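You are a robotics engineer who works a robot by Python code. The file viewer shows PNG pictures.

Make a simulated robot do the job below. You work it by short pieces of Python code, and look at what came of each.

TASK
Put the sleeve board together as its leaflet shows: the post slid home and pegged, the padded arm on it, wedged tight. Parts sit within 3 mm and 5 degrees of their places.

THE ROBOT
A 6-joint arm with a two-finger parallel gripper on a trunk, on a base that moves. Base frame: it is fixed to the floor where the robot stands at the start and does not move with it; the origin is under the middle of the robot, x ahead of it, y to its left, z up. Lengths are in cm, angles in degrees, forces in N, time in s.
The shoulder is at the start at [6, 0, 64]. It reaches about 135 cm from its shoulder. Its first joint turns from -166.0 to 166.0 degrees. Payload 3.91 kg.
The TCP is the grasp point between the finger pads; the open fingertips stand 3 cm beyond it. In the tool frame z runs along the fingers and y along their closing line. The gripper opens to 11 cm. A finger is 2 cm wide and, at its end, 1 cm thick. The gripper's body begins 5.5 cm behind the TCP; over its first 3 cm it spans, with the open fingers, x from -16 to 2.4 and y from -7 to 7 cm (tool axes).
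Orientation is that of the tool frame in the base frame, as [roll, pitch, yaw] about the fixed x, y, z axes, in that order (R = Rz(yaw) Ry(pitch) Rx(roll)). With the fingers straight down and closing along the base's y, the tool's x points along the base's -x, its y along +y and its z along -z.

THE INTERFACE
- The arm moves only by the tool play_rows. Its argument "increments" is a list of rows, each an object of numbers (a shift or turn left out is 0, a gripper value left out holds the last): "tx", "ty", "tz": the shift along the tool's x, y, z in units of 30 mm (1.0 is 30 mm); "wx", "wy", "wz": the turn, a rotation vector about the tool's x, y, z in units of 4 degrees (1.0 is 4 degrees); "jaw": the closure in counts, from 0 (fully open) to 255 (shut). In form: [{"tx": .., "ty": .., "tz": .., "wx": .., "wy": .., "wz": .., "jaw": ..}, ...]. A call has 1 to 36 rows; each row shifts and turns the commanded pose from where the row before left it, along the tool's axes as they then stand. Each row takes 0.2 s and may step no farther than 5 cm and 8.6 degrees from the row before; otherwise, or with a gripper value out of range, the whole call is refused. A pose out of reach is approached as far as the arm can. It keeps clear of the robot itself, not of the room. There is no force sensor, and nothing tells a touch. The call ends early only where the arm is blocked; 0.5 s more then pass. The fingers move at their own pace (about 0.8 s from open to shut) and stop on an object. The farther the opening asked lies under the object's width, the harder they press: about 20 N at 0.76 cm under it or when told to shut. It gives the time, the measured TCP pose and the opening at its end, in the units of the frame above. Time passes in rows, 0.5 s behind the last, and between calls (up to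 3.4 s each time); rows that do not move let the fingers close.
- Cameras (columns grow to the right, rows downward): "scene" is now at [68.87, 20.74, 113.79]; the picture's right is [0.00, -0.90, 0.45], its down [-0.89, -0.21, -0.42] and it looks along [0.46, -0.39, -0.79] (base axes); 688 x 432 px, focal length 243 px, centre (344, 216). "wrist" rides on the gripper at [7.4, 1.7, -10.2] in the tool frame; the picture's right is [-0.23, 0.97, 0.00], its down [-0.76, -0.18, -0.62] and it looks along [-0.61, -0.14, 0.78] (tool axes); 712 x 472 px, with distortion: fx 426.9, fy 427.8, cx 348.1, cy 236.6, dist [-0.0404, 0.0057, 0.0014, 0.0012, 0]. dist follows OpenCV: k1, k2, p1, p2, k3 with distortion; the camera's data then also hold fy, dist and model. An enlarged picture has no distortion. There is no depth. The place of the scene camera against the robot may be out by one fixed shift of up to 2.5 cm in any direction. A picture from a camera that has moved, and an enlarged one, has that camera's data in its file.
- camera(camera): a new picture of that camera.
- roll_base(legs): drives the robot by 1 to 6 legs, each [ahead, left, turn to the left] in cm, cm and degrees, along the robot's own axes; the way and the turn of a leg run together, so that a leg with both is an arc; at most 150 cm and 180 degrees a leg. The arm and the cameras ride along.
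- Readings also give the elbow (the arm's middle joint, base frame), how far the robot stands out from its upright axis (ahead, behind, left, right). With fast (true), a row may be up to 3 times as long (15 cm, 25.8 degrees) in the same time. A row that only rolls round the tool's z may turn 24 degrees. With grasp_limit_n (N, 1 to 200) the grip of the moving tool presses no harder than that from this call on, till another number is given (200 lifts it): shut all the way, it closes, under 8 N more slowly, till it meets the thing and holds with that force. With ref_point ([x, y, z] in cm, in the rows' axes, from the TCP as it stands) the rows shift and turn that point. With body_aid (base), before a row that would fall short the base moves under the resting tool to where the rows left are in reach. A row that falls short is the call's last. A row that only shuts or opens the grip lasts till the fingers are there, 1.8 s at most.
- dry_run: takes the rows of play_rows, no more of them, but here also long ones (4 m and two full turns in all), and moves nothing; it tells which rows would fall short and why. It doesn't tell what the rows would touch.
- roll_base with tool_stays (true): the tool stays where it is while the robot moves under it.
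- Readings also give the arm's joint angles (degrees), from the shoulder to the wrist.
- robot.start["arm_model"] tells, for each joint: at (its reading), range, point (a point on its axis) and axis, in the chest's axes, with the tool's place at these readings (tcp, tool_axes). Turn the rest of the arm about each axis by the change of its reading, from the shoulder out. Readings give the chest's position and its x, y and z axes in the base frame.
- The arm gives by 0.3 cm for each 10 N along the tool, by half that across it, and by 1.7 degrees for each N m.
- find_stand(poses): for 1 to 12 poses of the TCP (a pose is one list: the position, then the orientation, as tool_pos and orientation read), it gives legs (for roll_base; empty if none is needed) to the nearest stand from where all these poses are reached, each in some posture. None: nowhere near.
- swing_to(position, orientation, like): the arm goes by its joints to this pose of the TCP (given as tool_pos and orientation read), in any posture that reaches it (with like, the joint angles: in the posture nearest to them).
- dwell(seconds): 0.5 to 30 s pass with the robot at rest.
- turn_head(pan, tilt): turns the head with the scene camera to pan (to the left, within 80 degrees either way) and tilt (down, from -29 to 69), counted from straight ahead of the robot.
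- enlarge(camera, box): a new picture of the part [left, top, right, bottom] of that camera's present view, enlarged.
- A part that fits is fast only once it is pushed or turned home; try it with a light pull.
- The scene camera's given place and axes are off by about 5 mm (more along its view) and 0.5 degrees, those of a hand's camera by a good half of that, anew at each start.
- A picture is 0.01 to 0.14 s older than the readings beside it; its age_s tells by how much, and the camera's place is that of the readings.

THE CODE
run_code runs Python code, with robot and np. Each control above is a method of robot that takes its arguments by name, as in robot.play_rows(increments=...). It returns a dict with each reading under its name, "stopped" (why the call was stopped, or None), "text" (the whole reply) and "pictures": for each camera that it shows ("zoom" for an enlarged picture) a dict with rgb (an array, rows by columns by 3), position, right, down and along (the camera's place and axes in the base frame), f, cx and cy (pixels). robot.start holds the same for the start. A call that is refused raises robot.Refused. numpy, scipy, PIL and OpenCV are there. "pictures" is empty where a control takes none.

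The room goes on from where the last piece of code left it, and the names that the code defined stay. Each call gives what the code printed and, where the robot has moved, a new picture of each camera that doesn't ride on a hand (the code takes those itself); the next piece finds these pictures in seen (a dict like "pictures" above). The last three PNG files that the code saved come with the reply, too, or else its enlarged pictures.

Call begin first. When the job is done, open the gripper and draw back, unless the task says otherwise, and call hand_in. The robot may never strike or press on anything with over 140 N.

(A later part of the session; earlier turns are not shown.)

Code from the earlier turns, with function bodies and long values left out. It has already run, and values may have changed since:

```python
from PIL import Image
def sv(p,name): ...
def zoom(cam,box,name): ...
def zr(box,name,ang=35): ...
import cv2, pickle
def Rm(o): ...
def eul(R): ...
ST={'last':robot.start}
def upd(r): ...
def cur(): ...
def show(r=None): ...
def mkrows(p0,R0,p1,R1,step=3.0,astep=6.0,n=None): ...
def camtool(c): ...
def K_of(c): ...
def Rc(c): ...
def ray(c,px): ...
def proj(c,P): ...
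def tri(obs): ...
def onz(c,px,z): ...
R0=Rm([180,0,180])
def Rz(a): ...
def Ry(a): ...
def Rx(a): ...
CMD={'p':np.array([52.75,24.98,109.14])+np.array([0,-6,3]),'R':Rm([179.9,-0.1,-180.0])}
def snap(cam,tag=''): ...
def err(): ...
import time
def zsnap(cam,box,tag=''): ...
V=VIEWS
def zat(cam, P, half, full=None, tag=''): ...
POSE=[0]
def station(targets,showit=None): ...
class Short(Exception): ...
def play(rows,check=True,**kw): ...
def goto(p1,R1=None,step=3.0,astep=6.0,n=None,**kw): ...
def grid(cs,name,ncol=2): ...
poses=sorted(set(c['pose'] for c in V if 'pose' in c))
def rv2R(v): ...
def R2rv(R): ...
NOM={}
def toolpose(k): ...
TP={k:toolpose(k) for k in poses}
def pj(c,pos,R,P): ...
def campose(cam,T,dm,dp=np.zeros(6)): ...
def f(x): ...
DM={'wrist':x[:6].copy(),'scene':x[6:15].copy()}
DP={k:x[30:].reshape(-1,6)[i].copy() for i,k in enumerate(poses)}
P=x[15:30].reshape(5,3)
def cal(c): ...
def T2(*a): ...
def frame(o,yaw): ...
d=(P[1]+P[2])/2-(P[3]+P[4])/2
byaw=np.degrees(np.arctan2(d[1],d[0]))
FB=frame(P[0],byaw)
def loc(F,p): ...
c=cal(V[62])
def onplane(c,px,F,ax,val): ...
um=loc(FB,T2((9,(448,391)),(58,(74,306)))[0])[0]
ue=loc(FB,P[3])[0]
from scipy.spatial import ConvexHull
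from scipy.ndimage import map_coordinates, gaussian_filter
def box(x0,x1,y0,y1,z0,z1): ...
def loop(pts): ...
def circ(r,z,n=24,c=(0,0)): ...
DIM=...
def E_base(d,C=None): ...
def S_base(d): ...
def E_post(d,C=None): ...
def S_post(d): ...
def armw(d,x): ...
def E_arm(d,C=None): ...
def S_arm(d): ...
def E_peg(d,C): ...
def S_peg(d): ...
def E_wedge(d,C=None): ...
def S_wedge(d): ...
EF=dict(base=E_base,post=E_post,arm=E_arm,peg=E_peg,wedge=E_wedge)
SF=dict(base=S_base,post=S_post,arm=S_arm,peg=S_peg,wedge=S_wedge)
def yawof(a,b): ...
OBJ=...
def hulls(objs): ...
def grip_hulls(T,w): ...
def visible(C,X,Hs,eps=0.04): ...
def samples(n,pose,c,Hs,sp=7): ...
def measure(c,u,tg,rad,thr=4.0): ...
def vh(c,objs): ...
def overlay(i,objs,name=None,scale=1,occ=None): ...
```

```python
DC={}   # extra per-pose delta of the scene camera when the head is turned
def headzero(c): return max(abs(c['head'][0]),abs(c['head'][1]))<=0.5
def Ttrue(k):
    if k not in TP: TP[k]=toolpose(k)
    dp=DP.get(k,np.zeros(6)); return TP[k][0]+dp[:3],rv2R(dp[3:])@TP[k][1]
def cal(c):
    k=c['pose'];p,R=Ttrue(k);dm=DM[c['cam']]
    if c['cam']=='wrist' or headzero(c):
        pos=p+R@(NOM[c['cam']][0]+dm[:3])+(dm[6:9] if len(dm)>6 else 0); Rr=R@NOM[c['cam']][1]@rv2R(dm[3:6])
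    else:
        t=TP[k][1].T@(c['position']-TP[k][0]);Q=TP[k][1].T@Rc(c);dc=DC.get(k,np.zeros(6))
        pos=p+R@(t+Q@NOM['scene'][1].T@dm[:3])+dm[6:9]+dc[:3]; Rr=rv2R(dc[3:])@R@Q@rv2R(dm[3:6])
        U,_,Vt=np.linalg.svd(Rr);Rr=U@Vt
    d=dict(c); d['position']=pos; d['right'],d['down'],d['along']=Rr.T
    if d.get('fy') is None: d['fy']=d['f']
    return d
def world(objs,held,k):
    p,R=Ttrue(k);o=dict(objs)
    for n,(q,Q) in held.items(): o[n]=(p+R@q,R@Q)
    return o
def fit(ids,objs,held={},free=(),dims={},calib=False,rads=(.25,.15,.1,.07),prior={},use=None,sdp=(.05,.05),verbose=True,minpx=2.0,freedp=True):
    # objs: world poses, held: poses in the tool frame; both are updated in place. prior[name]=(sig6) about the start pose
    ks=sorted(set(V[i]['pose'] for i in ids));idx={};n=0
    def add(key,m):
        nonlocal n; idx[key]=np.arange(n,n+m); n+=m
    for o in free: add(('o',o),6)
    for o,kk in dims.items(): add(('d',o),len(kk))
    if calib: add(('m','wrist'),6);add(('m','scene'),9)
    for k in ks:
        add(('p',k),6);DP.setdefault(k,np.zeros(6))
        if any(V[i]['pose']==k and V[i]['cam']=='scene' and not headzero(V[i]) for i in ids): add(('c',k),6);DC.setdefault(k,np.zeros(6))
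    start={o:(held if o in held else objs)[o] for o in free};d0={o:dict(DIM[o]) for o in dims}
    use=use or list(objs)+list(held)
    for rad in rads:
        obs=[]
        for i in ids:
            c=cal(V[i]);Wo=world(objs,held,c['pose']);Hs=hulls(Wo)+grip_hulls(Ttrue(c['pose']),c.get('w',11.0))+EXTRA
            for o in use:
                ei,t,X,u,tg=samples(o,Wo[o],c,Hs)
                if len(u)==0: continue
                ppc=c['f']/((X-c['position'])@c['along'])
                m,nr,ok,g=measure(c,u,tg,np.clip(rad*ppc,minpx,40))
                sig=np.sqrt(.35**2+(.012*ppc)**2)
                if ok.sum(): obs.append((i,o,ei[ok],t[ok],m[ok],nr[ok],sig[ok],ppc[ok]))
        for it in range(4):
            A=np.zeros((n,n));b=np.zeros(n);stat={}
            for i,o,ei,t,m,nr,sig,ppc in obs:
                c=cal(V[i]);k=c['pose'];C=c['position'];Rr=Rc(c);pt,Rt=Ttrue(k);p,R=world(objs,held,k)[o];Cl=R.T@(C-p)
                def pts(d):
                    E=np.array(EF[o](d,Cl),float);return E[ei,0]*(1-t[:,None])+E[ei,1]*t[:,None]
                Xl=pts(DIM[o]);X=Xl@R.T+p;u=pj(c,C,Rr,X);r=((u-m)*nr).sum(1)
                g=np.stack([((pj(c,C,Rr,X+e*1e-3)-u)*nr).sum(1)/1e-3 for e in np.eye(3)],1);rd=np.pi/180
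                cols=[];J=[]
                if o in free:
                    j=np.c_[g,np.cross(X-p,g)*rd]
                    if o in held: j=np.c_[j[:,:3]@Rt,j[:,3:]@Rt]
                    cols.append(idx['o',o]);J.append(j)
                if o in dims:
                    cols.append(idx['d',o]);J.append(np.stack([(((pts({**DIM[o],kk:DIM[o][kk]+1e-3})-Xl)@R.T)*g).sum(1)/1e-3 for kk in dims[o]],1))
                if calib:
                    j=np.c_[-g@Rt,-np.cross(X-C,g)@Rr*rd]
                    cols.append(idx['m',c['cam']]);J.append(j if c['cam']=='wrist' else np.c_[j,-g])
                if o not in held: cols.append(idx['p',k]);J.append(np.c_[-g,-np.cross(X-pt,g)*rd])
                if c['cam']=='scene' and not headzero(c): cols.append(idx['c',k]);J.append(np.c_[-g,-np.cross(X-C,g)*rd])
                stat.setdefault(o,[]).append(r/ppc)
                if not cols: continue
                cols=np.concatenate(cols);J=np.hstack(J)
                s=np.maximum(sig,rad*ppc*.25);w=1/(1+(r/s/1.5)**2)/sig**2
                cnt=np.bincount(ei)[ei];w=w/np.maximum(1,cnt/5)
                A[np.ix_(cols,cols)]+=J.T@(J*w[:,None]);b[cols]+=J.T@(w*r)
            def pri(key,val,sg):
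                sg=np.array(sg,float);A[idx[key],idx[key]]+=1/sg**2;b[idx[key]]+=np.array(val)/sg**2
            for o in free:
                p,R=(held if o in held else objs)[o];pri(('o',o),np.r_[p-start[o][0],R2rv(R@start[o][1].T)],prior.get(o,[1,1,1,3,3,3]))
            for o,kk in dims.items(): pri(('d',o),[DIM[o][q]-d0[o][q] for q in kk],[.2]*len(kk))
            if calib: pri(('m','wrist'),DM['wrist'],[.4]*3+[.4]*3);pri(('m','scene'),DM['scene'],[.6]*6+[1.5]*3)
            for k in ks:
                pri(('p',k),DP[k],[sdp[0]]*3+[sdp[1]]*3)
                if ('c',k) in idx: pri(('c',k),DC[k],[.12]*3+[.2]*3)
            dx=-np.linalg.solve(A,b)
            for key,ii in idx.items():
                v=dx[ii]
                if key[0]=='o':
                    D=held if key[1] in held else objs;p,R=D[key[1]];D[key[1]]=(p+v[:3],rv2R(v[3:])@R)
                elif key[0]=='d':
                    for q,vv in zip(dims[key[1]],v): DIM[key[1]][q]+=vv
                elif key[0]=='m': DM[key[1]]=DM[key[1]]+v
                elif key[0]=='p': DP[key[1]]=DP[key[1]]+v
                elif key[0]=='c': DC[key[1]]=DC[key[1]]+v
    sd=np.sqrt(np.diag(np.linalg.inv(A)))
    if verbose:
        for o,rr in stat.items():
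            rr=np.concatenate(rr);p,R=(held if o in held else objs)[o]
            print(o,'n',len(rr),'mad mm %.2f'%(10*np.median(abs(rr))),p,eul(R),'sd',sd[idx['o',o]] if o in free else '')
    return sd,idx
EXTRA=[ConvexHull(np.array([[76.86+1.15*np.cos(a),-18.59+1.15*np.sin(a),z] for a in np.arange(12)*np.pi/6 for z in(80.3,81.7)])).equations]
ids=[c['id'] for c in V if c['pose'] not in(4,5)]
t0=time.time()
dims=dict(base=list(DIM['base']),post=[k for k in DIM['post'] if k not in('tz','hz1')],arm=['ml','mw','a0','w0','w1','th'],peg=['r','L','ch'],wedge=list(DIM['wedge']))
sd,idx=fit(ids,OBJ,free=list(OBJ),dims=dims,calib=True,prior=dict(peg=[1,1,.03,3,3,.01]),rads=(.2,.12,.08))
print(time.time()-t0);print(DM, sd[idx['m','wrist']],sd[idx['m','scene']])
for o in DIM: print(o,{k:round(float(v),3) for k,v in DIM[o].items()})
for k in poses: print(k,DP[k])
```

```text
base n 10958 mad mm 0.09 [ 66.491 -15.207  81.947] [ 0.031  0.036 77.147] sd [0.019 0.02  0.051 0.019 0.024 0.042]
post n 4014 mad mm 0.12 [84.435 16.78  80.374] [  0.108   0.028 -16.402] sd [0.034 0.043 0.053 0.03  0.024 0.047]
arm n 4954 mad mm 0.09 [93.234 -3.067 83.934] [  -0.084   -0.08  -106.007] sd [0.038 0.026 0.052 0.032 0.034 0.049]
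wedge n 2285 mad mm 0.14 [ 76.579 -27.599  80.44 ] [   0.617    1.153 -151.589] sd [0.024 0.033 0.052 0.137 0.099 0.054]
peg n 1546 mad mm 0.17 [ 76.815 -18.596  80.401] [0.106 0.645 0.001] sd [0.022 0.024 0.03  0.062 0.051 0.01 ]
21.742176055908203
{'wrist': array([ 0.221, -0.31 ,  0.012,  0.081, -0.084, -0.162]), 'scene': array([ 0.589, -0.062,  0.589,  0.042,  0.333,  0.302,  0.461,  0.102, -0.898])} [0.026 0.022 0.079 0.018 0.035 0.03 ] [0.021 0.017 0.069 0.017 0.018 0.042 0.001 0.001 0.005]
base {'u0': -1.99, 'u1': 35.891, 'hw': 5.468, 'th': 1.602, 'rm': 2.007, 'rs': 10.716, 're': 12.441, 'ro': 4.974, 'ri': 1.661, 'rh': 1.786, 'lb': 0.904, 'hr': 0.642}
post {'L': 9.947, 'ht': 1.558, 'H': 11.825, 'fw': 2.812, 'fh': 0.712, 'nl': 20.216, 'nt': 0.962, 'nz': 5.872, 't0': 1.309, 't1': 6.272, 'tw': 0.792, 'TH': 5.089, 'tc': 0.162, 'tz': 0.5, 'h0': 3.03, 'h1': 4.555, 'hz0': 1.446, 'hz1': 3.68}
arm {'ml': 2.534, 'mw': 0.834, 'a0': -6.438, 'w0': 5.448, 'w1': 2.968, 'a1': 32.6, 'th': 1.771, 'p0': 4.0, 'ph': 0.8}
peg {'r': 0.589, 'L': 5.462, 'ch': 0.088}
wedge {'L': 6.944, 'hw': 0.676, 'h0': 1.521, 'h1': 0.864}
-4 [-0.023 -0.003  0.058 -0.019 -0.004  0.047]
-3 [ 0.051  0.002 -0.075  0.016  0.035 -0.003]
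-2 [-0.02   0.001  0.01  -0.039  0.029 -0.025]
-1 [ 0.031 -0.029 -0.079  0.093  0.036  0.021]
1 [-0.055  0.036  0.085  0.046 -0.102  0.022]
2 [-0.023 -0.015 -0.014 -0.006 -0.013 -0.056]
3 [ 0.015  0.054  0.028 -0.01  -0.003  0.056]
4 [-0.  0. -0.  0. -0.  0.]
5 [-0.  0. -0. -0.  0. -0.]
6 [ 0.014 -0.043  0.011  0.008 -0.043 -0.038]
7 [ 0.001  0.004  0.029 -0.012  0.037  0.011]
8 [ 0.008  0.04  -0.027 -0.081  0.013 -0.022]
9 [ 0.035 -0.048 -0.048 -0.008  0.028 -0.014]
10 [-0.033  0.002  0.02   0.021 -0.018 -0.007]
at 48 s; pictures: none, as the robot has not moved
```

```python
def jaw(j,**kw):
    r=upd(robot.play_rows(increments=[dict(jaw=int(j))],**kw)); return r
_snap,_zsnap=snap,zsnap
def snap(cam,tag=''):
    c=_snap(cam,tag);c['w']=ST['last']['width'];c['pose']=POSE[0];return c
def zsnap(cam,box,tag=''):
    c=_zsnap(cam,box,tag);c['w']=ST['last']['width'];c['pose']=POSE[0];return c
def newpose(): POSE[0]+=1
def head(pan,tilt):
    r=upd(robot.turn_head(pan=pan,tilt=tilt))
    if 'short' in r['text'] or r['stopped']: print(r['text'])
goto((72,4,114),Rz(-60)@R0,astep=8); goto((76,10,112),Rz(-16.4)@R0,astep=8)
jaw(200);show();head(0,20);newpose()
w=snap('wrist');s=snap('scene')
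p,R=Ttrue(POSE[0])
w2=zat('wrist',p+R@[0,0,1],5,w);s2=zat('scene',p+R@[0,0,2.5],3,s)
print(w['id'],s['id'],w2['id'],s2['id'])
grid([w,s,w2,s2],'a.png')
```

```text
t 52.5 pos [76.14, 9.94, 112.01] ori [-179.7, -0.2, 163.4] w 2.42 J [-8.2, 11.9, 0.0, 70.5, -0.2, 97.5, 24.8] stop None
Traceback (most recent call last):
  File "code27", line 18, in <module>
    print(w['id'],s['id'],w2['id'],s2['id'])
                                   ~~^^^^^^
TypeError: 'NoneType' object is not subscriptable
at 54 s; pictures: scene, 163_zoom.png
```

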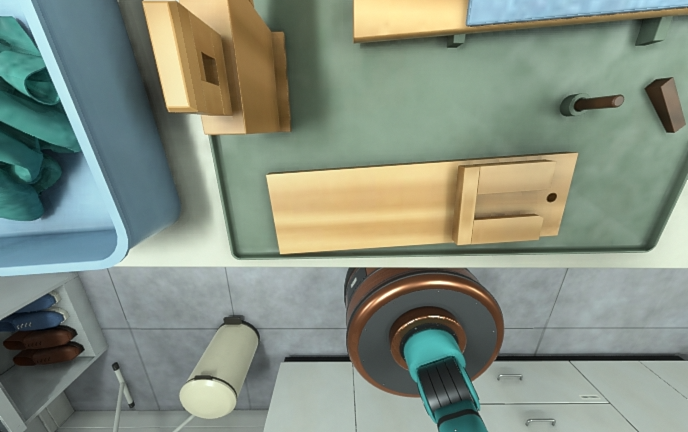

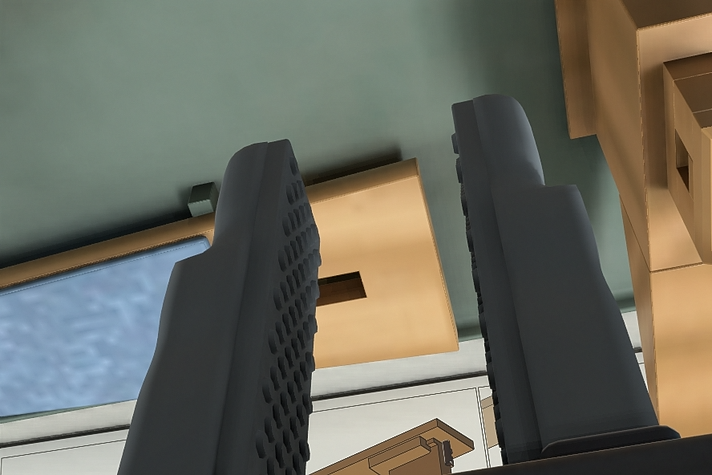

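```python
def draw3(c,segs,im=None,col=(255,0,0),scale=1):
    if im is None: im=cv2.resize(c['rgb'],None,fx=scale,fy=scale,interpolation=cv2.INTER_CUBIC)
    for a,b in segs:
        u=pj(c,c['position'],Rc(c),np.linspace(a,b,8))*scale-.5
        cv2.polylines(im,[np.round(u*16).astype(np.int32)],False,col,1,cv2.LINE_AA,4)
    return im
c=cal(w2);p,R=Ttrue(POSE[0]);segs=[]
for sg in(1,-1):
    y=sg*1.21
    segs+=loop([p+R@np.array(q) for q in[(1,y,3),(-1,y,3),(-1,y,0),(1,y,0)]])+loop([p+R@np.array(q) for q in[(1,y,3),(1,y+sg,3),(1,y+sg,0),(1,y,0)]])
c2=dict(c);c2['rgb']=(255*(c['rgb']/255.)**.55).astype(np.uint8)
Image.fromarray(draw3(c2,segs,scale=2)).save('a.png')
TF=(p,R)
for n,px,y in [('L tip near',(288,139),-1.21),('L tip far',(313,205),-1.21),('R tip near',(452,104),1.21),('L edge',(262,400),-1.21),('R edge',(492,440),1.21)]:
    print(n,onplane(c,px,TF,0,1.0),onplane(c,px,TF,1,y),onplane(c,px,TF,2,3.0))
```

```text
L tip near [ 1.    -1.266  2.926] [ 1.137 -1.21   2.651] [ 0.963 -1.281  3.   ]
L tip far [ 1.    -0.782  0.84 ] [-0.287 -1.21   3.007] [-0.283 -1.209  3.   ]
R tip near [1.    1.294 2.946] [-3.865  1.21  12.691] [0.973 1.293 3.   ]
L edge [ 1.    -1.189 -2.9  ] [ 0.947 -1.21  -2.842] [-4.288 -3.273  3.   ]
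R edge [ 1.     1.148 -3.991] [ 2.572  1.21  -5.485] [-6.358  0.859  3.   ]
at 54 s; pictures: a.png
```

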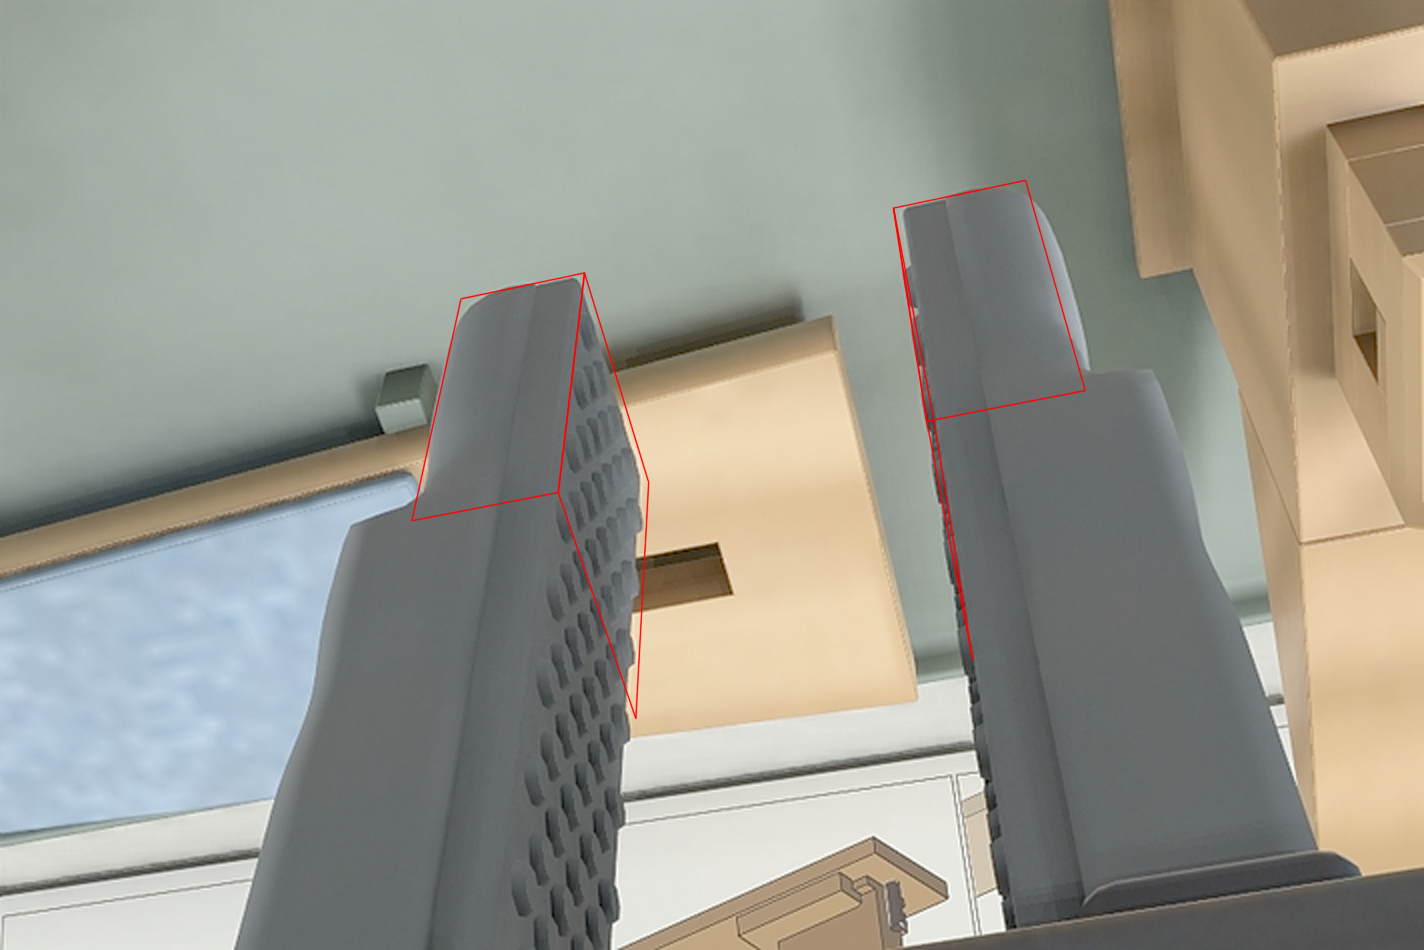

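```python
def look(tw=(),ts=(),full=('wrist','scene')):
    newpose();ids=[]
    for cam,tg in(('wrist',tw),('scene',ts)):
        f=snap(cam,'full')
        if cam in full: ids.append(f['id'])
        for P,h in tg:
            z=zat(cam,P,h,cal(f),'z')
            if z is not None: ids.append(z['id'])
    TP[POSE[0]]=toolpose(POSE[0]); return ids
def resync(k=None):
    p,R=Ttrue(k or POSE[0]); print('resync',p-CMD['p'],R2rv(R@CMD['R'].T)); CMD['p'],CMD['R']=p.copy(),R.copy()
def W(o,q,objs=None):
    p,R=(objs or OBJ)[o]; return p+R@np.array(q,float)
def ovs(ids,objs,held={},name='a.png'):
    grid([overlay(i,world(objs,held,V[i]['pose'])) for i in ids],name)
jaw(95);head(-35,10)
pyaw=eul(OBJ['post'][1])[2]
G=W('post',[6.6,0,DIM['post']['H']+0.35]);print(G)
goto(G+[0,0,12],Rz(pyaw)@R0);show()
ids=look([(W('post',[3,0,13]),6)],[(W('post',[4,0,14]),6)])
fit(ids,OBJ,rads=(.2,.12,.08));print(DP[POSE[0]],DC.get(POSE[0]));resync()
ovs(ids,OBJ)
```

```text
[90.765 14.893 92.546]
t 58.4 pos [90.82, 15.01, 104.64] ori [-179.7, -0.2, 163.4] w 6.88 J [-10.1, 27.9, 0.0, 55.0, -0.3, 97.1, 26.7] stop None
post n 643 mad mm 0.15 [84.435 16.78  80.374] [  0.108   0.028 -16.402] sd 
arm n 253 mad mm 0.15 [93.234 -3.067 83.934] [  -0.084   -0.08  -106.007] sd 
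base n 138 mad mm 0.46 [ 66.491 -15.207  81.947] [ 0.031  0.036 77.147] sd 
peg n 24 mad mm 0.44 [ 76.815 -18.596  80.401] [0.106 0.645 0.001] sd 
wedge n 20 mad mm 0.35 [ 76.579 -27.599  80.44 ] [   0.617    1.153 -151.589] sd 
[-0.18  -0.087 -0.007 -0.108 -0.108 -0.044] [ 0.148  0.218 -0.012 -0.029  0.007  0.049]
resync [-0.112  0.074  0.042] [-0.362  0.094 -0.245]
at 58 s; pictures: scene, a.png
```

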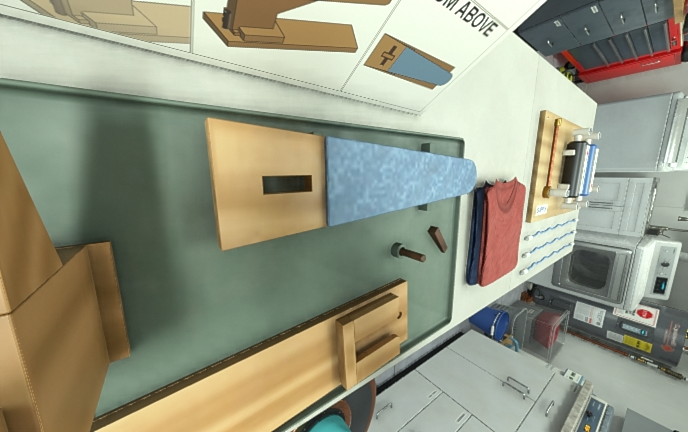

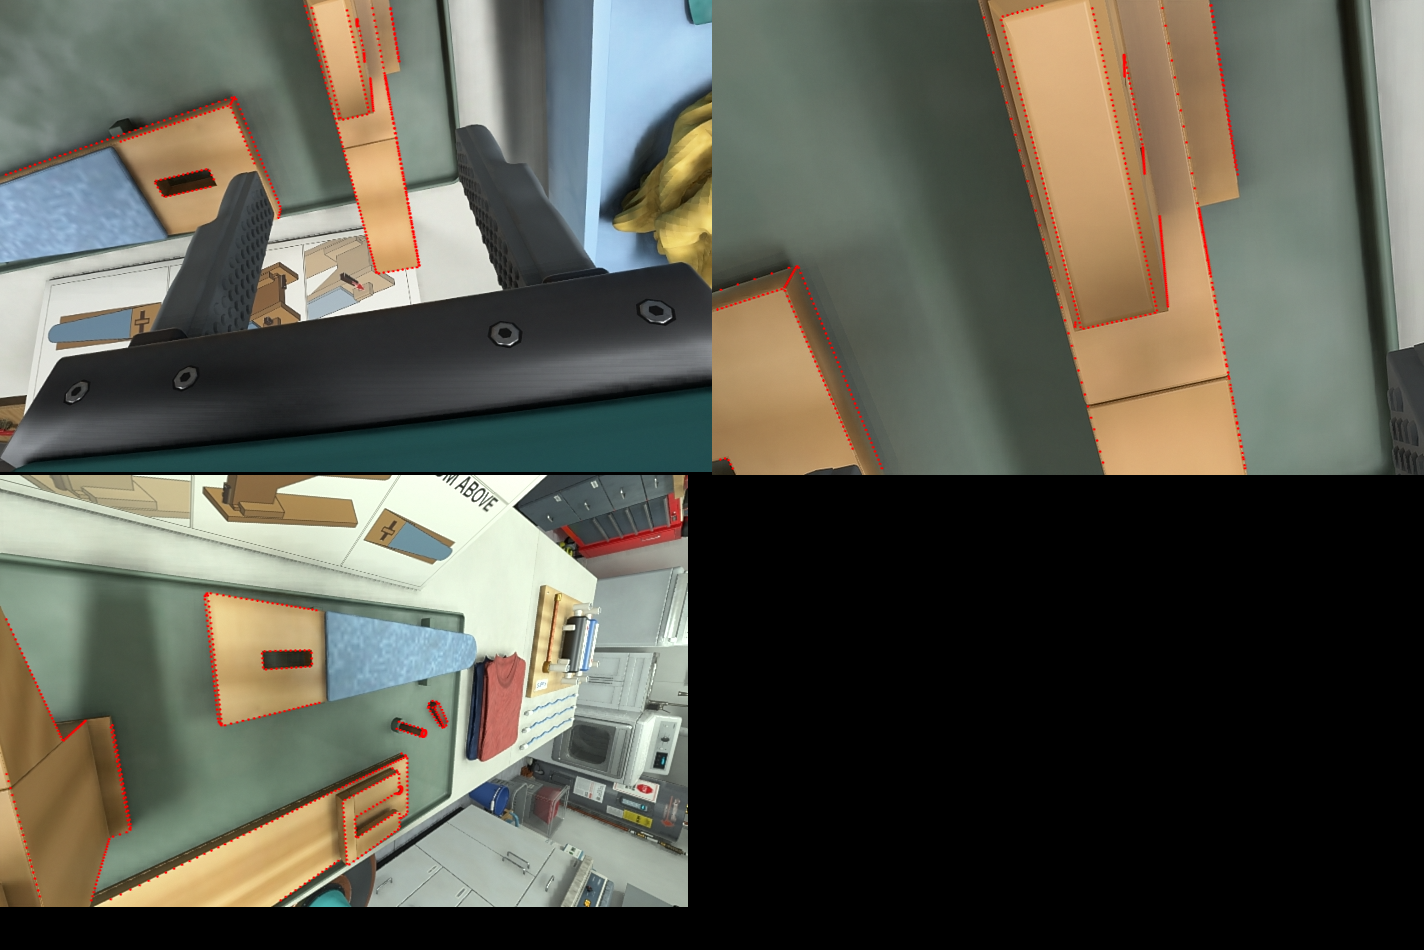

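```python
goto(G+[0,0,5],Rz(pyaw)@R0,step=2.5);show()
goto(G,step=1.0);show();print(err())
ids=look([(W('post',[3,0,13]),6)],[(W('post',[6,-2,3]),8)])
fit(ids,OBJ,rads=(.2,.12,.08));print(DP[POSE[0]],DC.get(POSE[0]));resync()
ovs(ids,OBJ)
```

```text
t 59.3 pos [90.86, 14.77, 97.52] ori [179.9, -0.3, 163.4] w 6.88 J [-9.9, 26.7, 0.0, 64.3, 0.2, 88.9, 26.5] stop None
t 60.7 pos [90.8, 14.89, 92.66] ori [179.9, -0.3, 163.4] w 6.88 J [-9.9, 26.6, 0.0, 69.5, 0.2, 83.6, 26.5] stop None
(array([ 0.035, -0.003,  0.114]), array([ 0.181,  0.259, -0.198]))
post n 531 mad mm 0.09 [84.435 16.78  80.374] [  0.108   0.028 -16.402] sd 
arm n 309 mad mm 0.10 [93.234 -3.067 83.934] [  -0.084   -0.08  -106.007] sd 
base n 101 mad mm 0.32 [ 66.491 -15.207  81.947] [ 0.031  0.036 77.147] sd 
peg n 21 mad mm 0.49 [ 76.815 -18.596  80.401] [0.106 0.645 0.001] sd 
wedge n 27 mad mm 0.27 [ 76.579 -27.599  80.44 ] [   0.617    1.153 -151.589] sd 
[-0.117 -0.089  0.038 -0.022 -0.066 -0.054] [ 0.073  0.184 -0.001 -0.085  0.063  0.074]
resync [-0.028 -0.025  0.119] [ 0.099  0.097 -0.24 ]
at 61 s; pictures: scene, a.png
```

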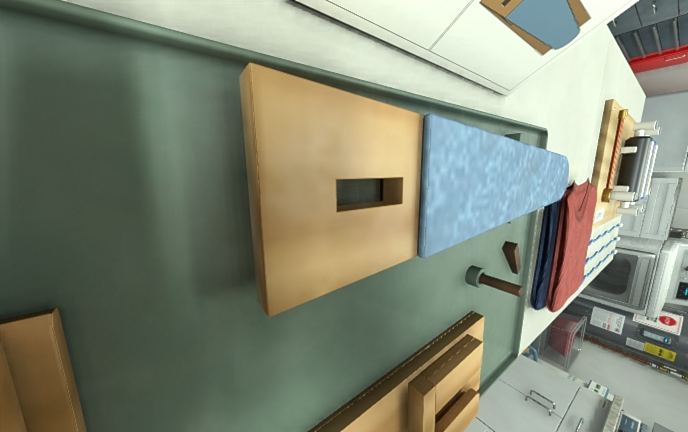

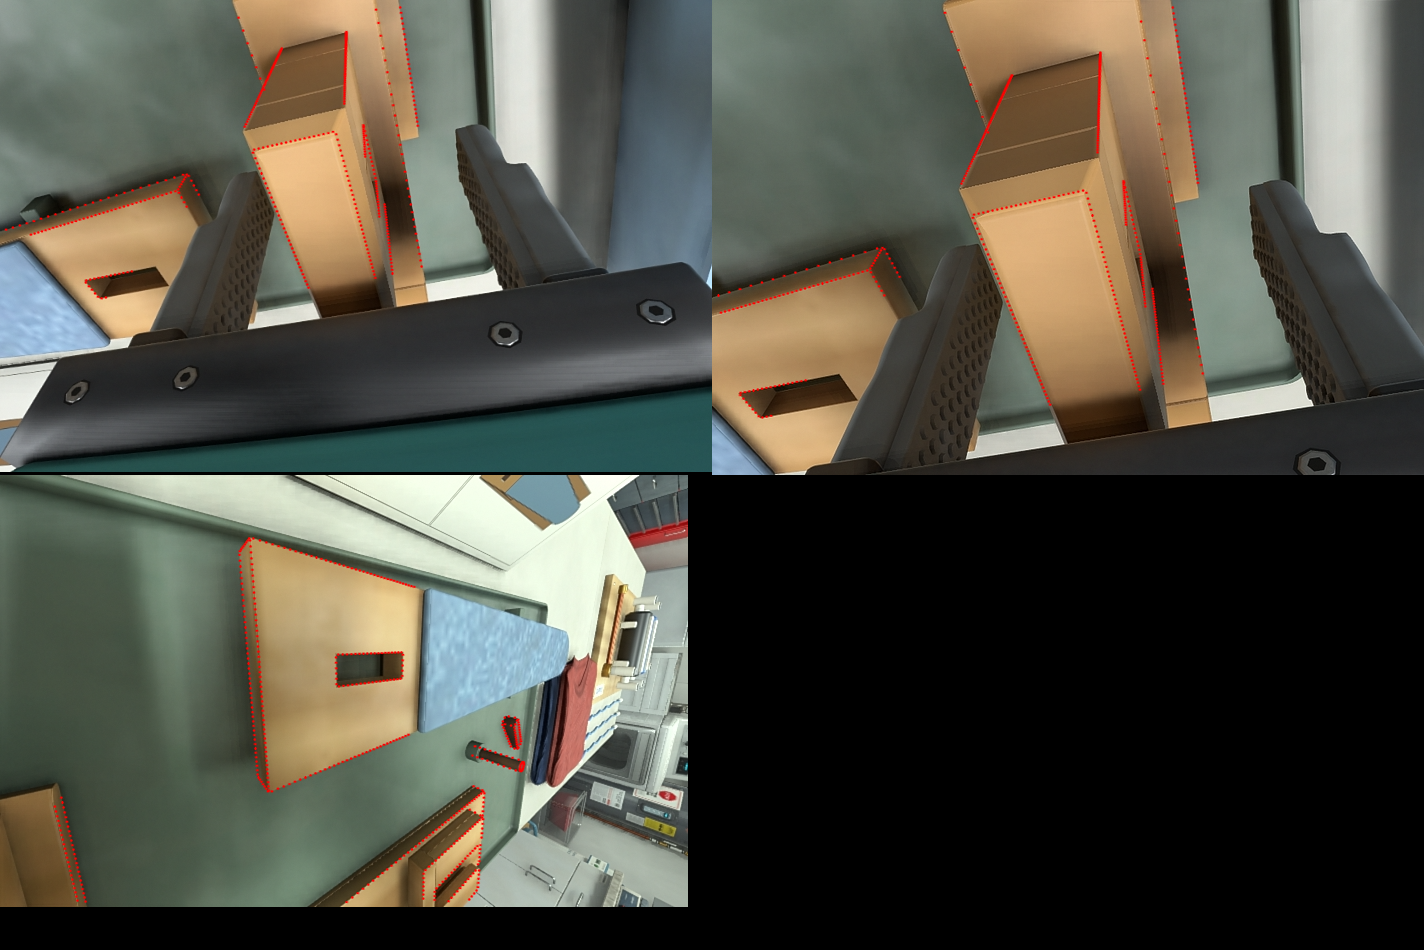

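```python
kpre=POSE[0];idpre=list(ids)
DIM['post']['tc']=0.24
fit([8,59,64,54]+idpre+[i for i in range(len(V)) if V[i]['pose']==kpre-1],OBJ,dims=dict(post=['tc','TH','tw','t0','t1']),rads=(.08,.05));print(DIM['post'])
goto(G,Rz(pyaw)@R0)
p,R=CMD['p'],CMD['R'];pp,pR=OBJ['post'];HELD={'post':(R.T@(pp-p),R.T@pR)};print(HELD)
jaw(170);jaw(255);show()
goto(G+[0,0,1],step=.5);goto(G+[0,0,9],step=2);show()
POST0=OBJ.pop('post')
def HW(o,q): 
    p,R=cur();a,Q=HELD[o];return p+R@(a+Q@np.array(q,float))
ids=look([(HW('post',[3,0,13]),5),(HW('post',[7,2.5,0]),4)],[(HW('post',[8,-2,1]),5)])
fit(ids,OBJ,HELD,free=['post'],rads=(.3,.2,.12,.08));print(DP[POSE[0]],DC.get(POSE[0]));resync()
ovs(ids,OBJ,HELD)
```

```text
post n 2539 mad mm 0.09 [84.435 16.78  80.374] [  0.108   0.028 -16.402] sd 
arm n 807 mad mm 0.10 [93.234 -3.067 83.934] [  -0.084   -0.08  -106.007] sd 
base n 343 mad mm 0.24 [ 66.491 -15.207  81.947] [ 0.031  0.036 77.147] sd 
peg n 45 mad mm 0.47 [ 76.815 -18.596  80.401] [0.106 0.645 0.001] sd 
wedge n 47 mad mm 0.27 [ 76.579 -27.599  80.44 ] [   0.617    1.153 -151.589] sd 
{'L': np.float64(9.94711758136433), 'ht': np.float64(1.5583770617718453), 'H': np.float64(11.824891497699603), 'fw': np.float64(2.8122814730355508), 'fh': np.float64(0.7120466945229253), 'nl': np.float64(20.21614912744896), 'nt': np.float64(0.9623926652171083), 'nz': np.float64(5.871603844625863), 't0': np.float64(1.3097963858000201), 't1': np.float64(6.280906126994329), 'tw': np.float64(0.7961511708221932), 'TH': np.float64(5.099061994299024), 'tc': np.float64(0.17733057554831255), 'tz': 0.5, 'h0': np.float64(3.02996967700633), 'h1': np.float64(4.554753529443063), 'hz0': np.float64(1.4458662010240373), 'hz1': 3.68}
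{'post': (array([ 6.606,  0.023, 12.172]), array([[-1.   , -0.   , -0.   ],
       [-0.   ,  1.   , -0.002],
       [ 0.   , -0.002, -1.   ]]))}
t 62.6 pos [90.86, 15.0, 92.41] ori [-180.0, 0.2, 163.8] w 3.18 J [-10.0, 26.6, 0.0, 69.8, -0.1, 83.1, 26.2] stop None
t 64.8 pos [90.97, 14.7, 101.53] ori [-179.9, 0.2, 163.9] w 3.18 J [-9.9, 27.1, 0.0, 59.5, -0.2, 92.9, 26.0] stop None
arm n 379 mad mm 0.13 [93.234 -3.067 83.934] [  -0.084   -0.08  -106.007] sd 
post n 702 mad mm 0.13 [ 5.712 -0.016 12.069] [ 179.86     4.134 -179.771] sd [0.027 0.006 0.014 0.022 0.099 0.05 ]
base n 149 mad mm 0.31 [ 66.491 -15.207  81.947] [ 0.031  0.036 77.147] sd 
peg n 24 mad mm 0.40 [ 76.815 -18.596  80.401] [0.106 0.645 0.001] sd 
wedge n 23 mad mm 0.37 [ 76.579 -27.599  80.44 ] [   0.617    1.153 -151.589] sd 
[-0.112 -0.109 -0.066 -0.01   0.039 -0.089] [ 0.043  0.204  0.128 -0.057 -0.245  0.118]
resync [ 0.074 -0.222 -0.105] [-0.175 -0.115  0.233]
at 65 s; pictures: scene, a.png
```

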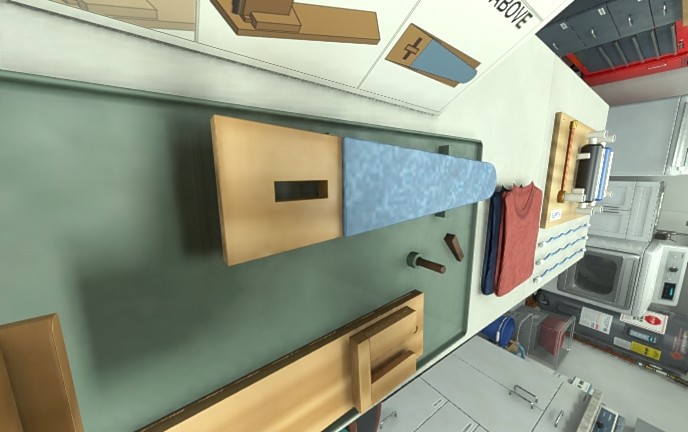

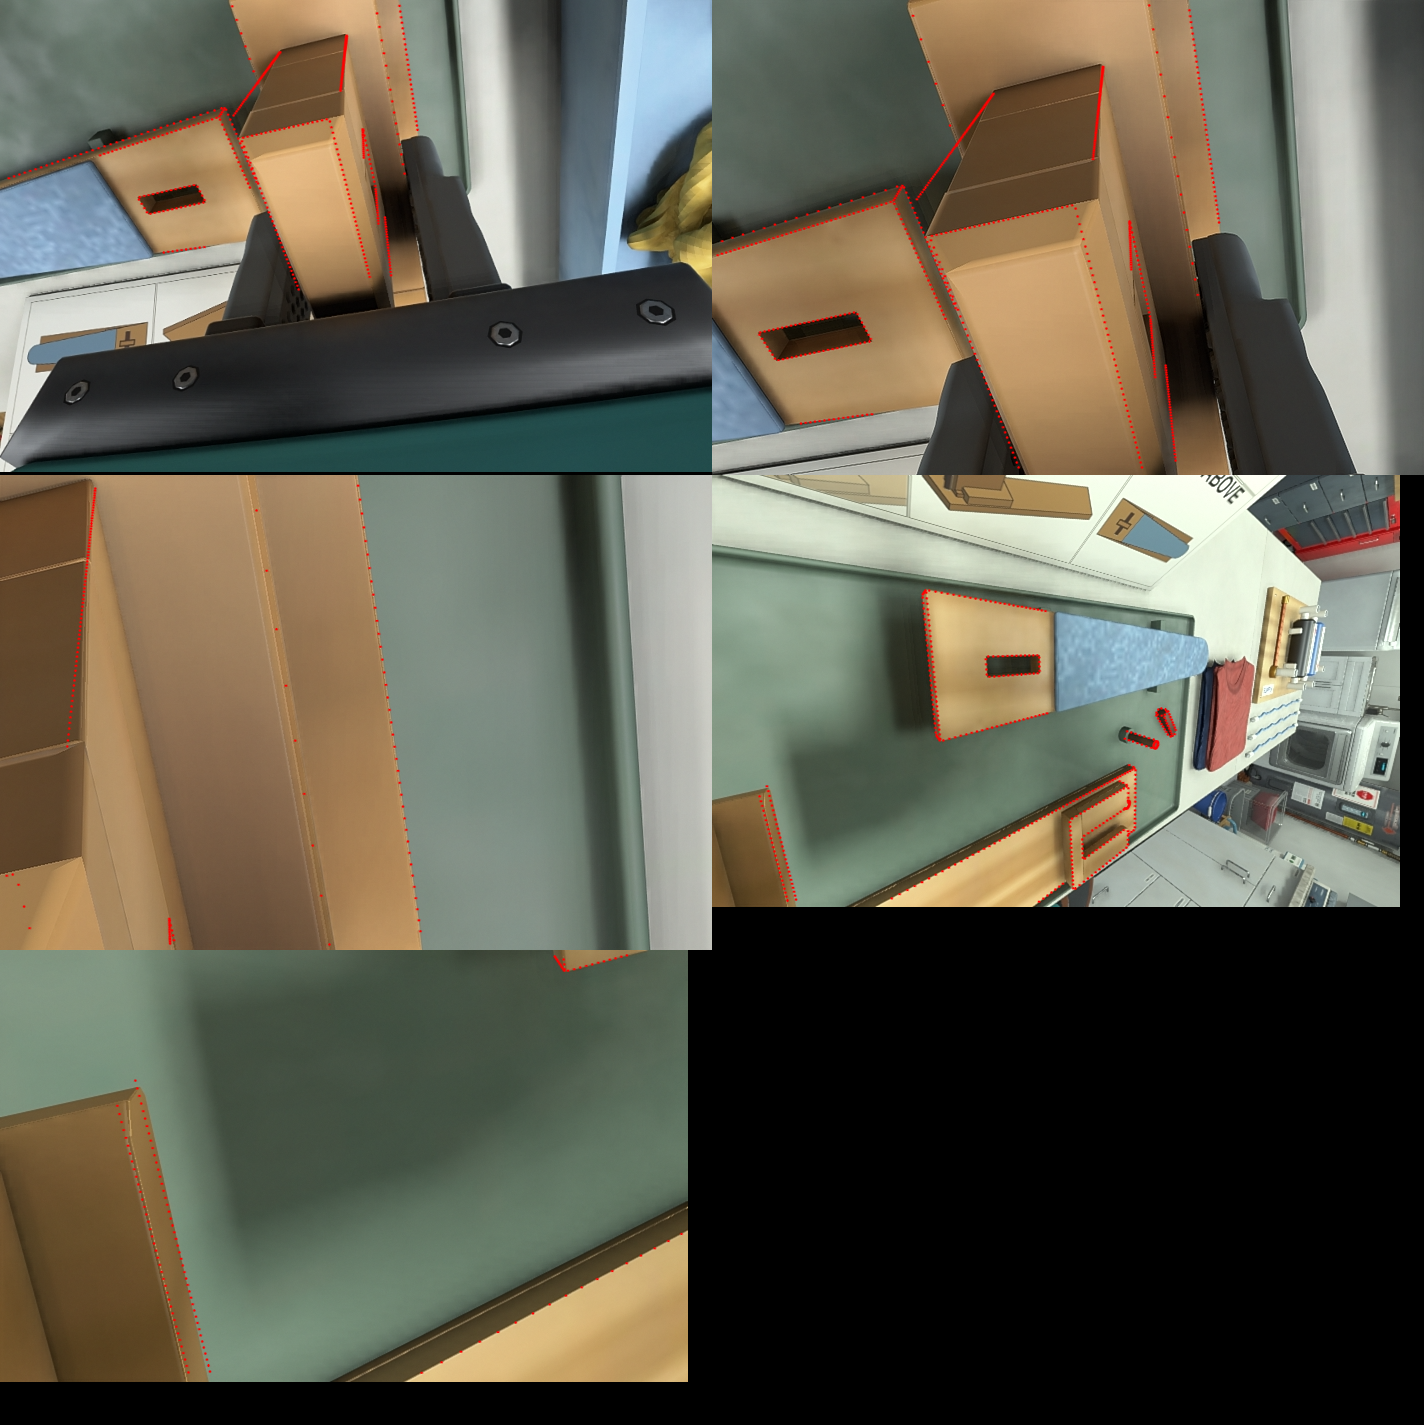

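```python
_Ep=E_post
def E_post2(d,C=None):
    E=_Ep(d);H,t0,t1,tw,TH,tz,L,fw,ht=[d[k] for k in 'H t0 t1 tw TH tz L fw ht'.split()]
    E+=loop([(t0,-tw,H+TH-tz),(t1,-tw,H+TH-tz),(t1,tw,H+TH-tz),(t0,tw,H+TH-tz)])
    E+=[((t0,-tw,H),(t0,tw,H)),((t1,-tw,H),(t1,tw,H))]
    for s in(1,-1): E+=[((L,s*ht,d['ff']),(L,s*fw,d['ff']))]
    return E
EF['post']=E_post2;DIM['post']['ff']=0.45
idl=list(ids);k=POSE[0];DP[k]=np.zeros(6);DC[k]=np.zeros(6)
fit([8,59,64,54,50]+idpre+[i for i in range(len(V)) if V[i]['pose']==kpre-1],{**OBJ,'post':POST0},dims=dict(post=['tc','TH','tw','t0','t1','tz','ff']),rads=(.1,.06,.04));print({k:round(float(v),3) for k,v in DIM['post'].items()})
HELD={'post':(np.array([6.606,0.023,12.172]),np.diag([-1.,1,-1]))}
fit(idl,OBJ,HELD,free=['post'],rads=(.1,.07,.05),prior=dict(post=[.3,.3,.2,1,1,1]));print(DP[POSE[0]],DC.get(POSE[0]));resync()
ovs(idl[1:],OBJ,HELD)
```

```text
arm n 901 mad mm 0.09 [93.234 -3.067 83.934] [  -0.084   -0.08  -106.007] sd 
post n 3222 mad mm 0.09 [84.435 16.78  80.374] [  0.108   0.028 -16.402] sd 
base n 384 mad mm 0.18 [ 66.491 -15.207  81.947] [ 0.031  0.036 77.147] sd 
peg n 45 mad mm 0.48 [ 76.815 -18.596  80.401] [0.106 0.645 0.001] sd 
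wedge n 47 mad mm 0.27 [ 76.579 -27.599  80.44 ] [   0.617    1.153 -151.589] sd 
{'L': 9.947, 'ht': 1.558, 'H': 11.825, 'fw': 2.812, 'fh': 0.712, 'nl': 20.216, 'nt': 0.962, 'nz': 5.872, 't0': 1.309, 't1': 6.287, 'tw': 0.798, 'TH': 5.089, 'tc': 0.172, 'tz': 0.382, 'h0': 3.03, 'h1': 4.555, 'hz0': 1.446, 'hz1': 3.68, 'ff': 0.526}
arm n 373 mad mm 0.15 [93.234 -3.067 83.934] [  -0.084   -0.08  -106.007] sd 
post n 923 mad mm 0.08 [ 6.556 -0.004 12.04 ] [-179.988    0.164 -179.988] sd [0.012 0.006 0.01  0.02  0.051 0.043]
base n 148 mad mm 0.34 [ 66.491 -15.207  81.947] [ 0.031  0.036 77.147] sd 
peg n 24 mad mm 0.48 [ 76.815 -18.596  80.401] [0.106 0.645 0.001] sd 
wedge n 23 mad mm 0.39 [ 76.579 -27.599  80.44 ] [   0.617    1.153 -151.589] sd 
[-0.087 -0.044 -0.002 -0.046  0.101 -0.149] [-0.005  0.131  0.047 -0.011 -0.318  0.218]
resync [0.025 0.066 0.064] [-0.035  0.063 -0.06 ]
at 65 s; pictures: a.png
```

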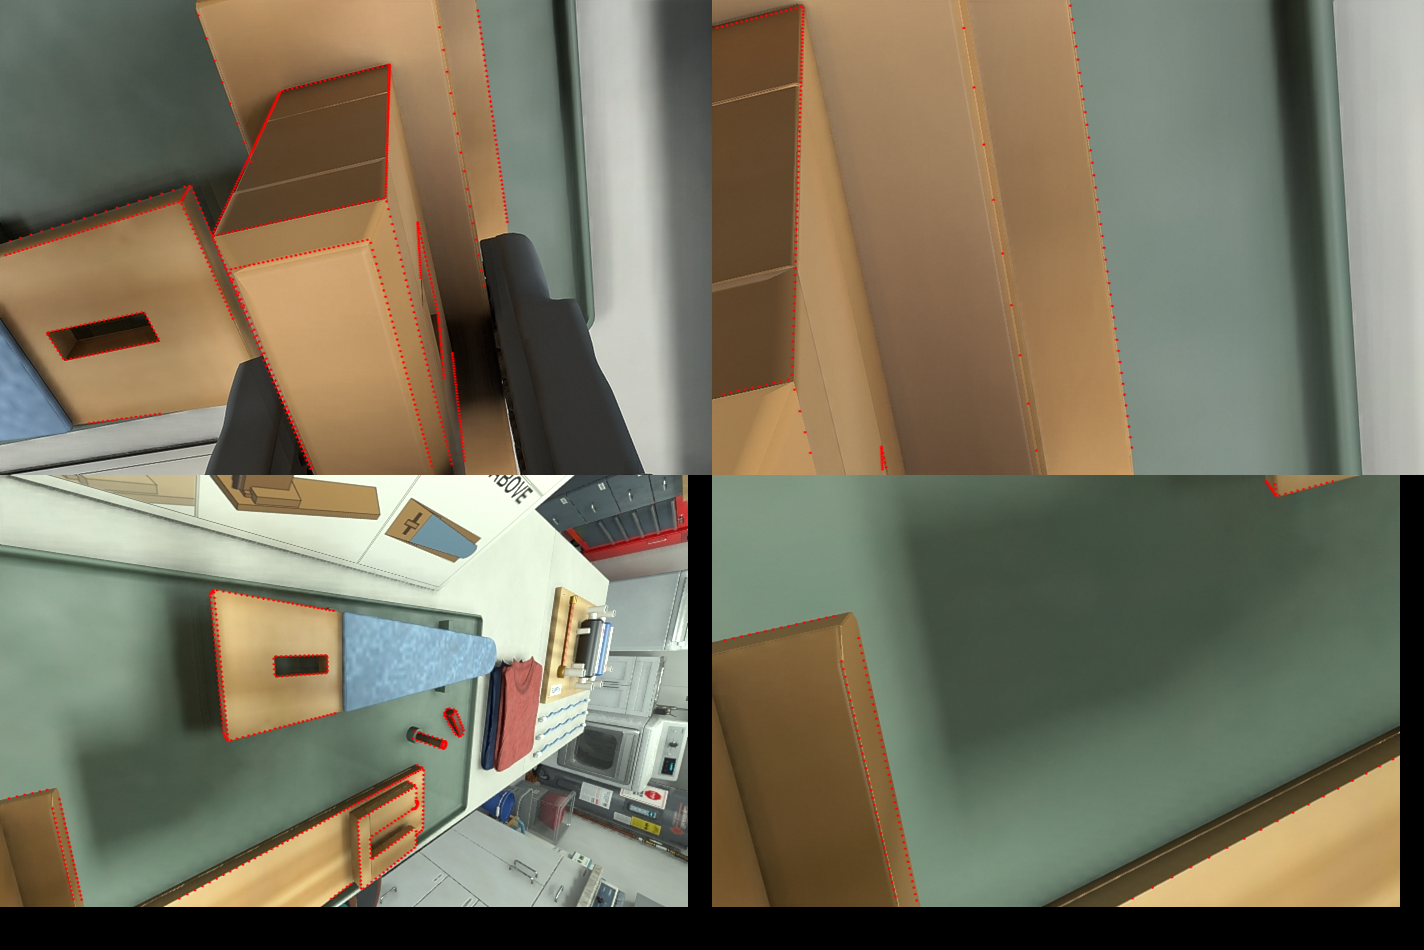

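```python
def tool_for(o,p,R):
    q,Q=HELD[o];Rt=R@Q.T;return p-Rt@q,Rt
def rel(o,ref='base',k=None):
    p,R=world({},HELD,k or POSE[0])[o] if o in HELD else OBJ[o];pb,Rb=OBJ[ref];return Rb.T@(p-pb),eul(Rb.T@R)
RB=OBJ['base'][1]
p1,R1=tool_for('post',W('base',[-9.2,0,8]),RB)
goto(CMD['p']+[-6,-4,1.5],step=2)
goto(p1,R1,step=2,astep=5);show()
goto(*tool_for('post',W('base',[-9.2,0,3]),RB),step=1.5);show()
head(-27,12)
def lookpost():
    return look([(HW('post',[3,0,13]),5),(HW('post',[8,2.5,0]),7)],[(HW('post',[10,-2,0]),7)])
ids=lookpost()
fit(ids,OBJ,HELD,free=['post'],rads=(.15,.1,.07,.05),prior=dict(post=[.05,.05,.05,.2,.3,.2]));print(DP[POSE[0]],DC.get(POSE[0]));resync();print(rel('post'))
ovs([ids[0]]+ids[2:],OBJ,HELD)
```

```text
t 71.2 pos [66.17, -17.82, 101.63] ori [179.9, 0.3, -102.7] w 3.18 J [16.6, 2.7, 0.0, 92.7, 0.2, 84.5, -94.0] stop None
t 72.4 pos [66.1, -17.81, 96.61] ori [179.9, 0.3, -102.7] w 3.18 J [16.5, 2.9, 0.0, 97.7, 0.2, 79.3, -93.9] stop None
base n 374 mad mm 0.08 [ 66.491 -15.207  81.947] [ 0.031  0.036 77.147] sd 
arm n 124 mad mm 0.12 [93.234 -3.067 83.934] [  -0.084   -0.08  -106.007] sd 
peg n 161 mad mm 0.14 [ 76.815 -18.596  80.401] [0.106 0.645 0.001] sd 
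post n 1078 mad mm 0.07 [ 6.446 -0.007 12.045] [-179.988    0.494  179.977] sd [0.011 0.006 0.009 0.021 0.049 0.041]
wedge n 86 mad mm 0.13 [ 76.579 -27.599  80.44 ] [   0.617    1.153 -151.589] sd 
[-0.005  0.001  0.012 -0.07  -0.081 -0.047] [-0.046  0.113  0.026  0.106  0.045  0.118]
resync [ 0.126  0.028 -0.295] [ 0.37  -0.123  0.163]
(array([-8.953, -0.146,  2.656]), array([-0.039, -0.718,  0.198]))
at 73 s; pictures: scene, a.png
```

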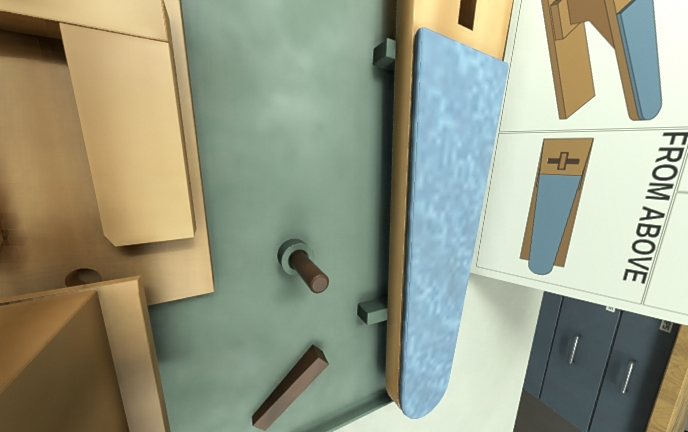

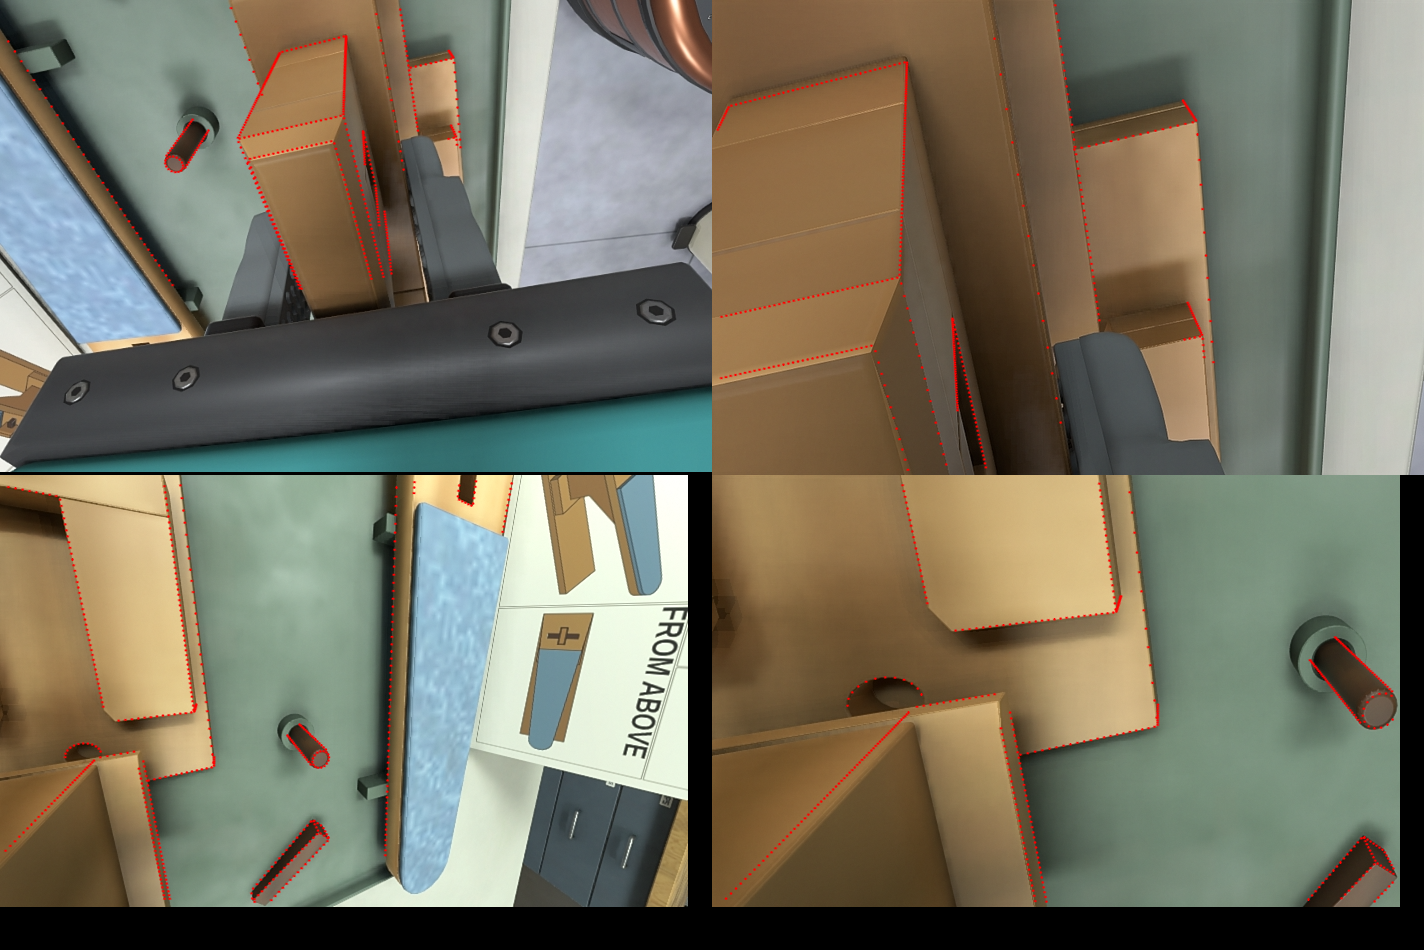

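```python
def stepto(u,w,v=0,pitch=0,step=1.0,freeb=False,n=None):
    global ids
    goto(*tool_for('post',W('base',[u,v,w]),OBJ['base'][1]@Ry(pitch)),step=step,n=n);show()
    ids=lookpost()
    fr=['post']+(['base'] if freeb else [])
    fit(ids,OBJ,HELD,free=fr,rads=(.15,.1,.07,.05),prior=dict(post=[.05,.05,.05,.2,.3,.2],base=[.2,.2,.003,.01,.01,.5]));print(DP[POSE[0]],DC.get(POSE[0]));resync();print('REL',rel('post'))
stepto(-9.0,0.4)
stepto(-8.6,0.12,step=.3)
ovs([ids[0]]+ids[2:],OBJ,HELD)
```

```text
t 74.6 pos [65.99, -17.63, 94.49] ori [179.8, -0.7, -102.7] w 3.18 J [16.1, 3.0, 0.0, 99.9, -0.8, 77.0, -93.3] stop None
base n 352 mad mm 0.07 [ 66.491 -15.207  81.947] [ 0.031  0.036 77.147] sd 
arm n 105 mad mm 0.06 [93.234 -3.067 83.934] [  -0.084   -0.08  -106.007] sd 
peg n 149 mad mm 0.12 [ 76.815 -18.596  80.401] [0.106 0.645 0.001] sd 
wedge n 51 mad mm 0.15 [ 76.579 -27.599  80.44 ] [   0.617    1.153 -151.589] sd 
post n 1070 mad mm 0.07 [ 6.565  0.002 12.011] [-179.985    0.105 -179.946] sd [0.011 0.006 0.009 0.022 0.047 0.041]
[ 0.034 -0.003  0.019 -0.024 -0.049  0.019] [-0.059  0.107  0.003  0.111 -0.04   0.014]
resync [0.017 0.049 0.135] [-0.145  0.113  0.199]
REL (array([-9.103, -0.003,  0.589]), array([0.08 , 0.556, 0.123]))
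t 75.4 pos [66.12, -17.22, 94.11] ori [179.7, -0.3, -102.8] w 3.18 J [15.9, 3.2, 0.0, 100.0, -0.3, 76.8, -93.2] stop None
base n 367 mad mm 0.08 [ 66.491 -15.207  81.947] [ 0.031  0.036 77.147] sd 
arm n 106 mad mm 0.12 [93.234 -3.067 83.934] [  -0.084   -0.08  -106.007] sd 
peg n 146 mad mm 0.12 [ 76.815 -18.596  80.401] [0.106 0.645 0.001] sd 
post n 1093 mad mm 0.07 [ 6.479 -0.005 12.041] [-179.982    0.39   179.973] sd [0.011 0.006 0.009 0.021 0.047 0.041]
wedge n 38 mad mm 0.15 [ 76.579 -27.599  80.44 ] [   0.617    1.153 -151.589] sd 
[-0.067 -0.026  0.057 -0.047 -0.091  0.027] [-0.003  0.124 -0.023  0.032 -0.022  0.083]
resync [ 0.069 -0.049  0.078] [-0.113  0.189  0.082]
REL (array([-8.578, -0.061,  0.186]), array([ 0.162, -0.133,  0.163]))
at 75 s; pictures: scene, a.png
```

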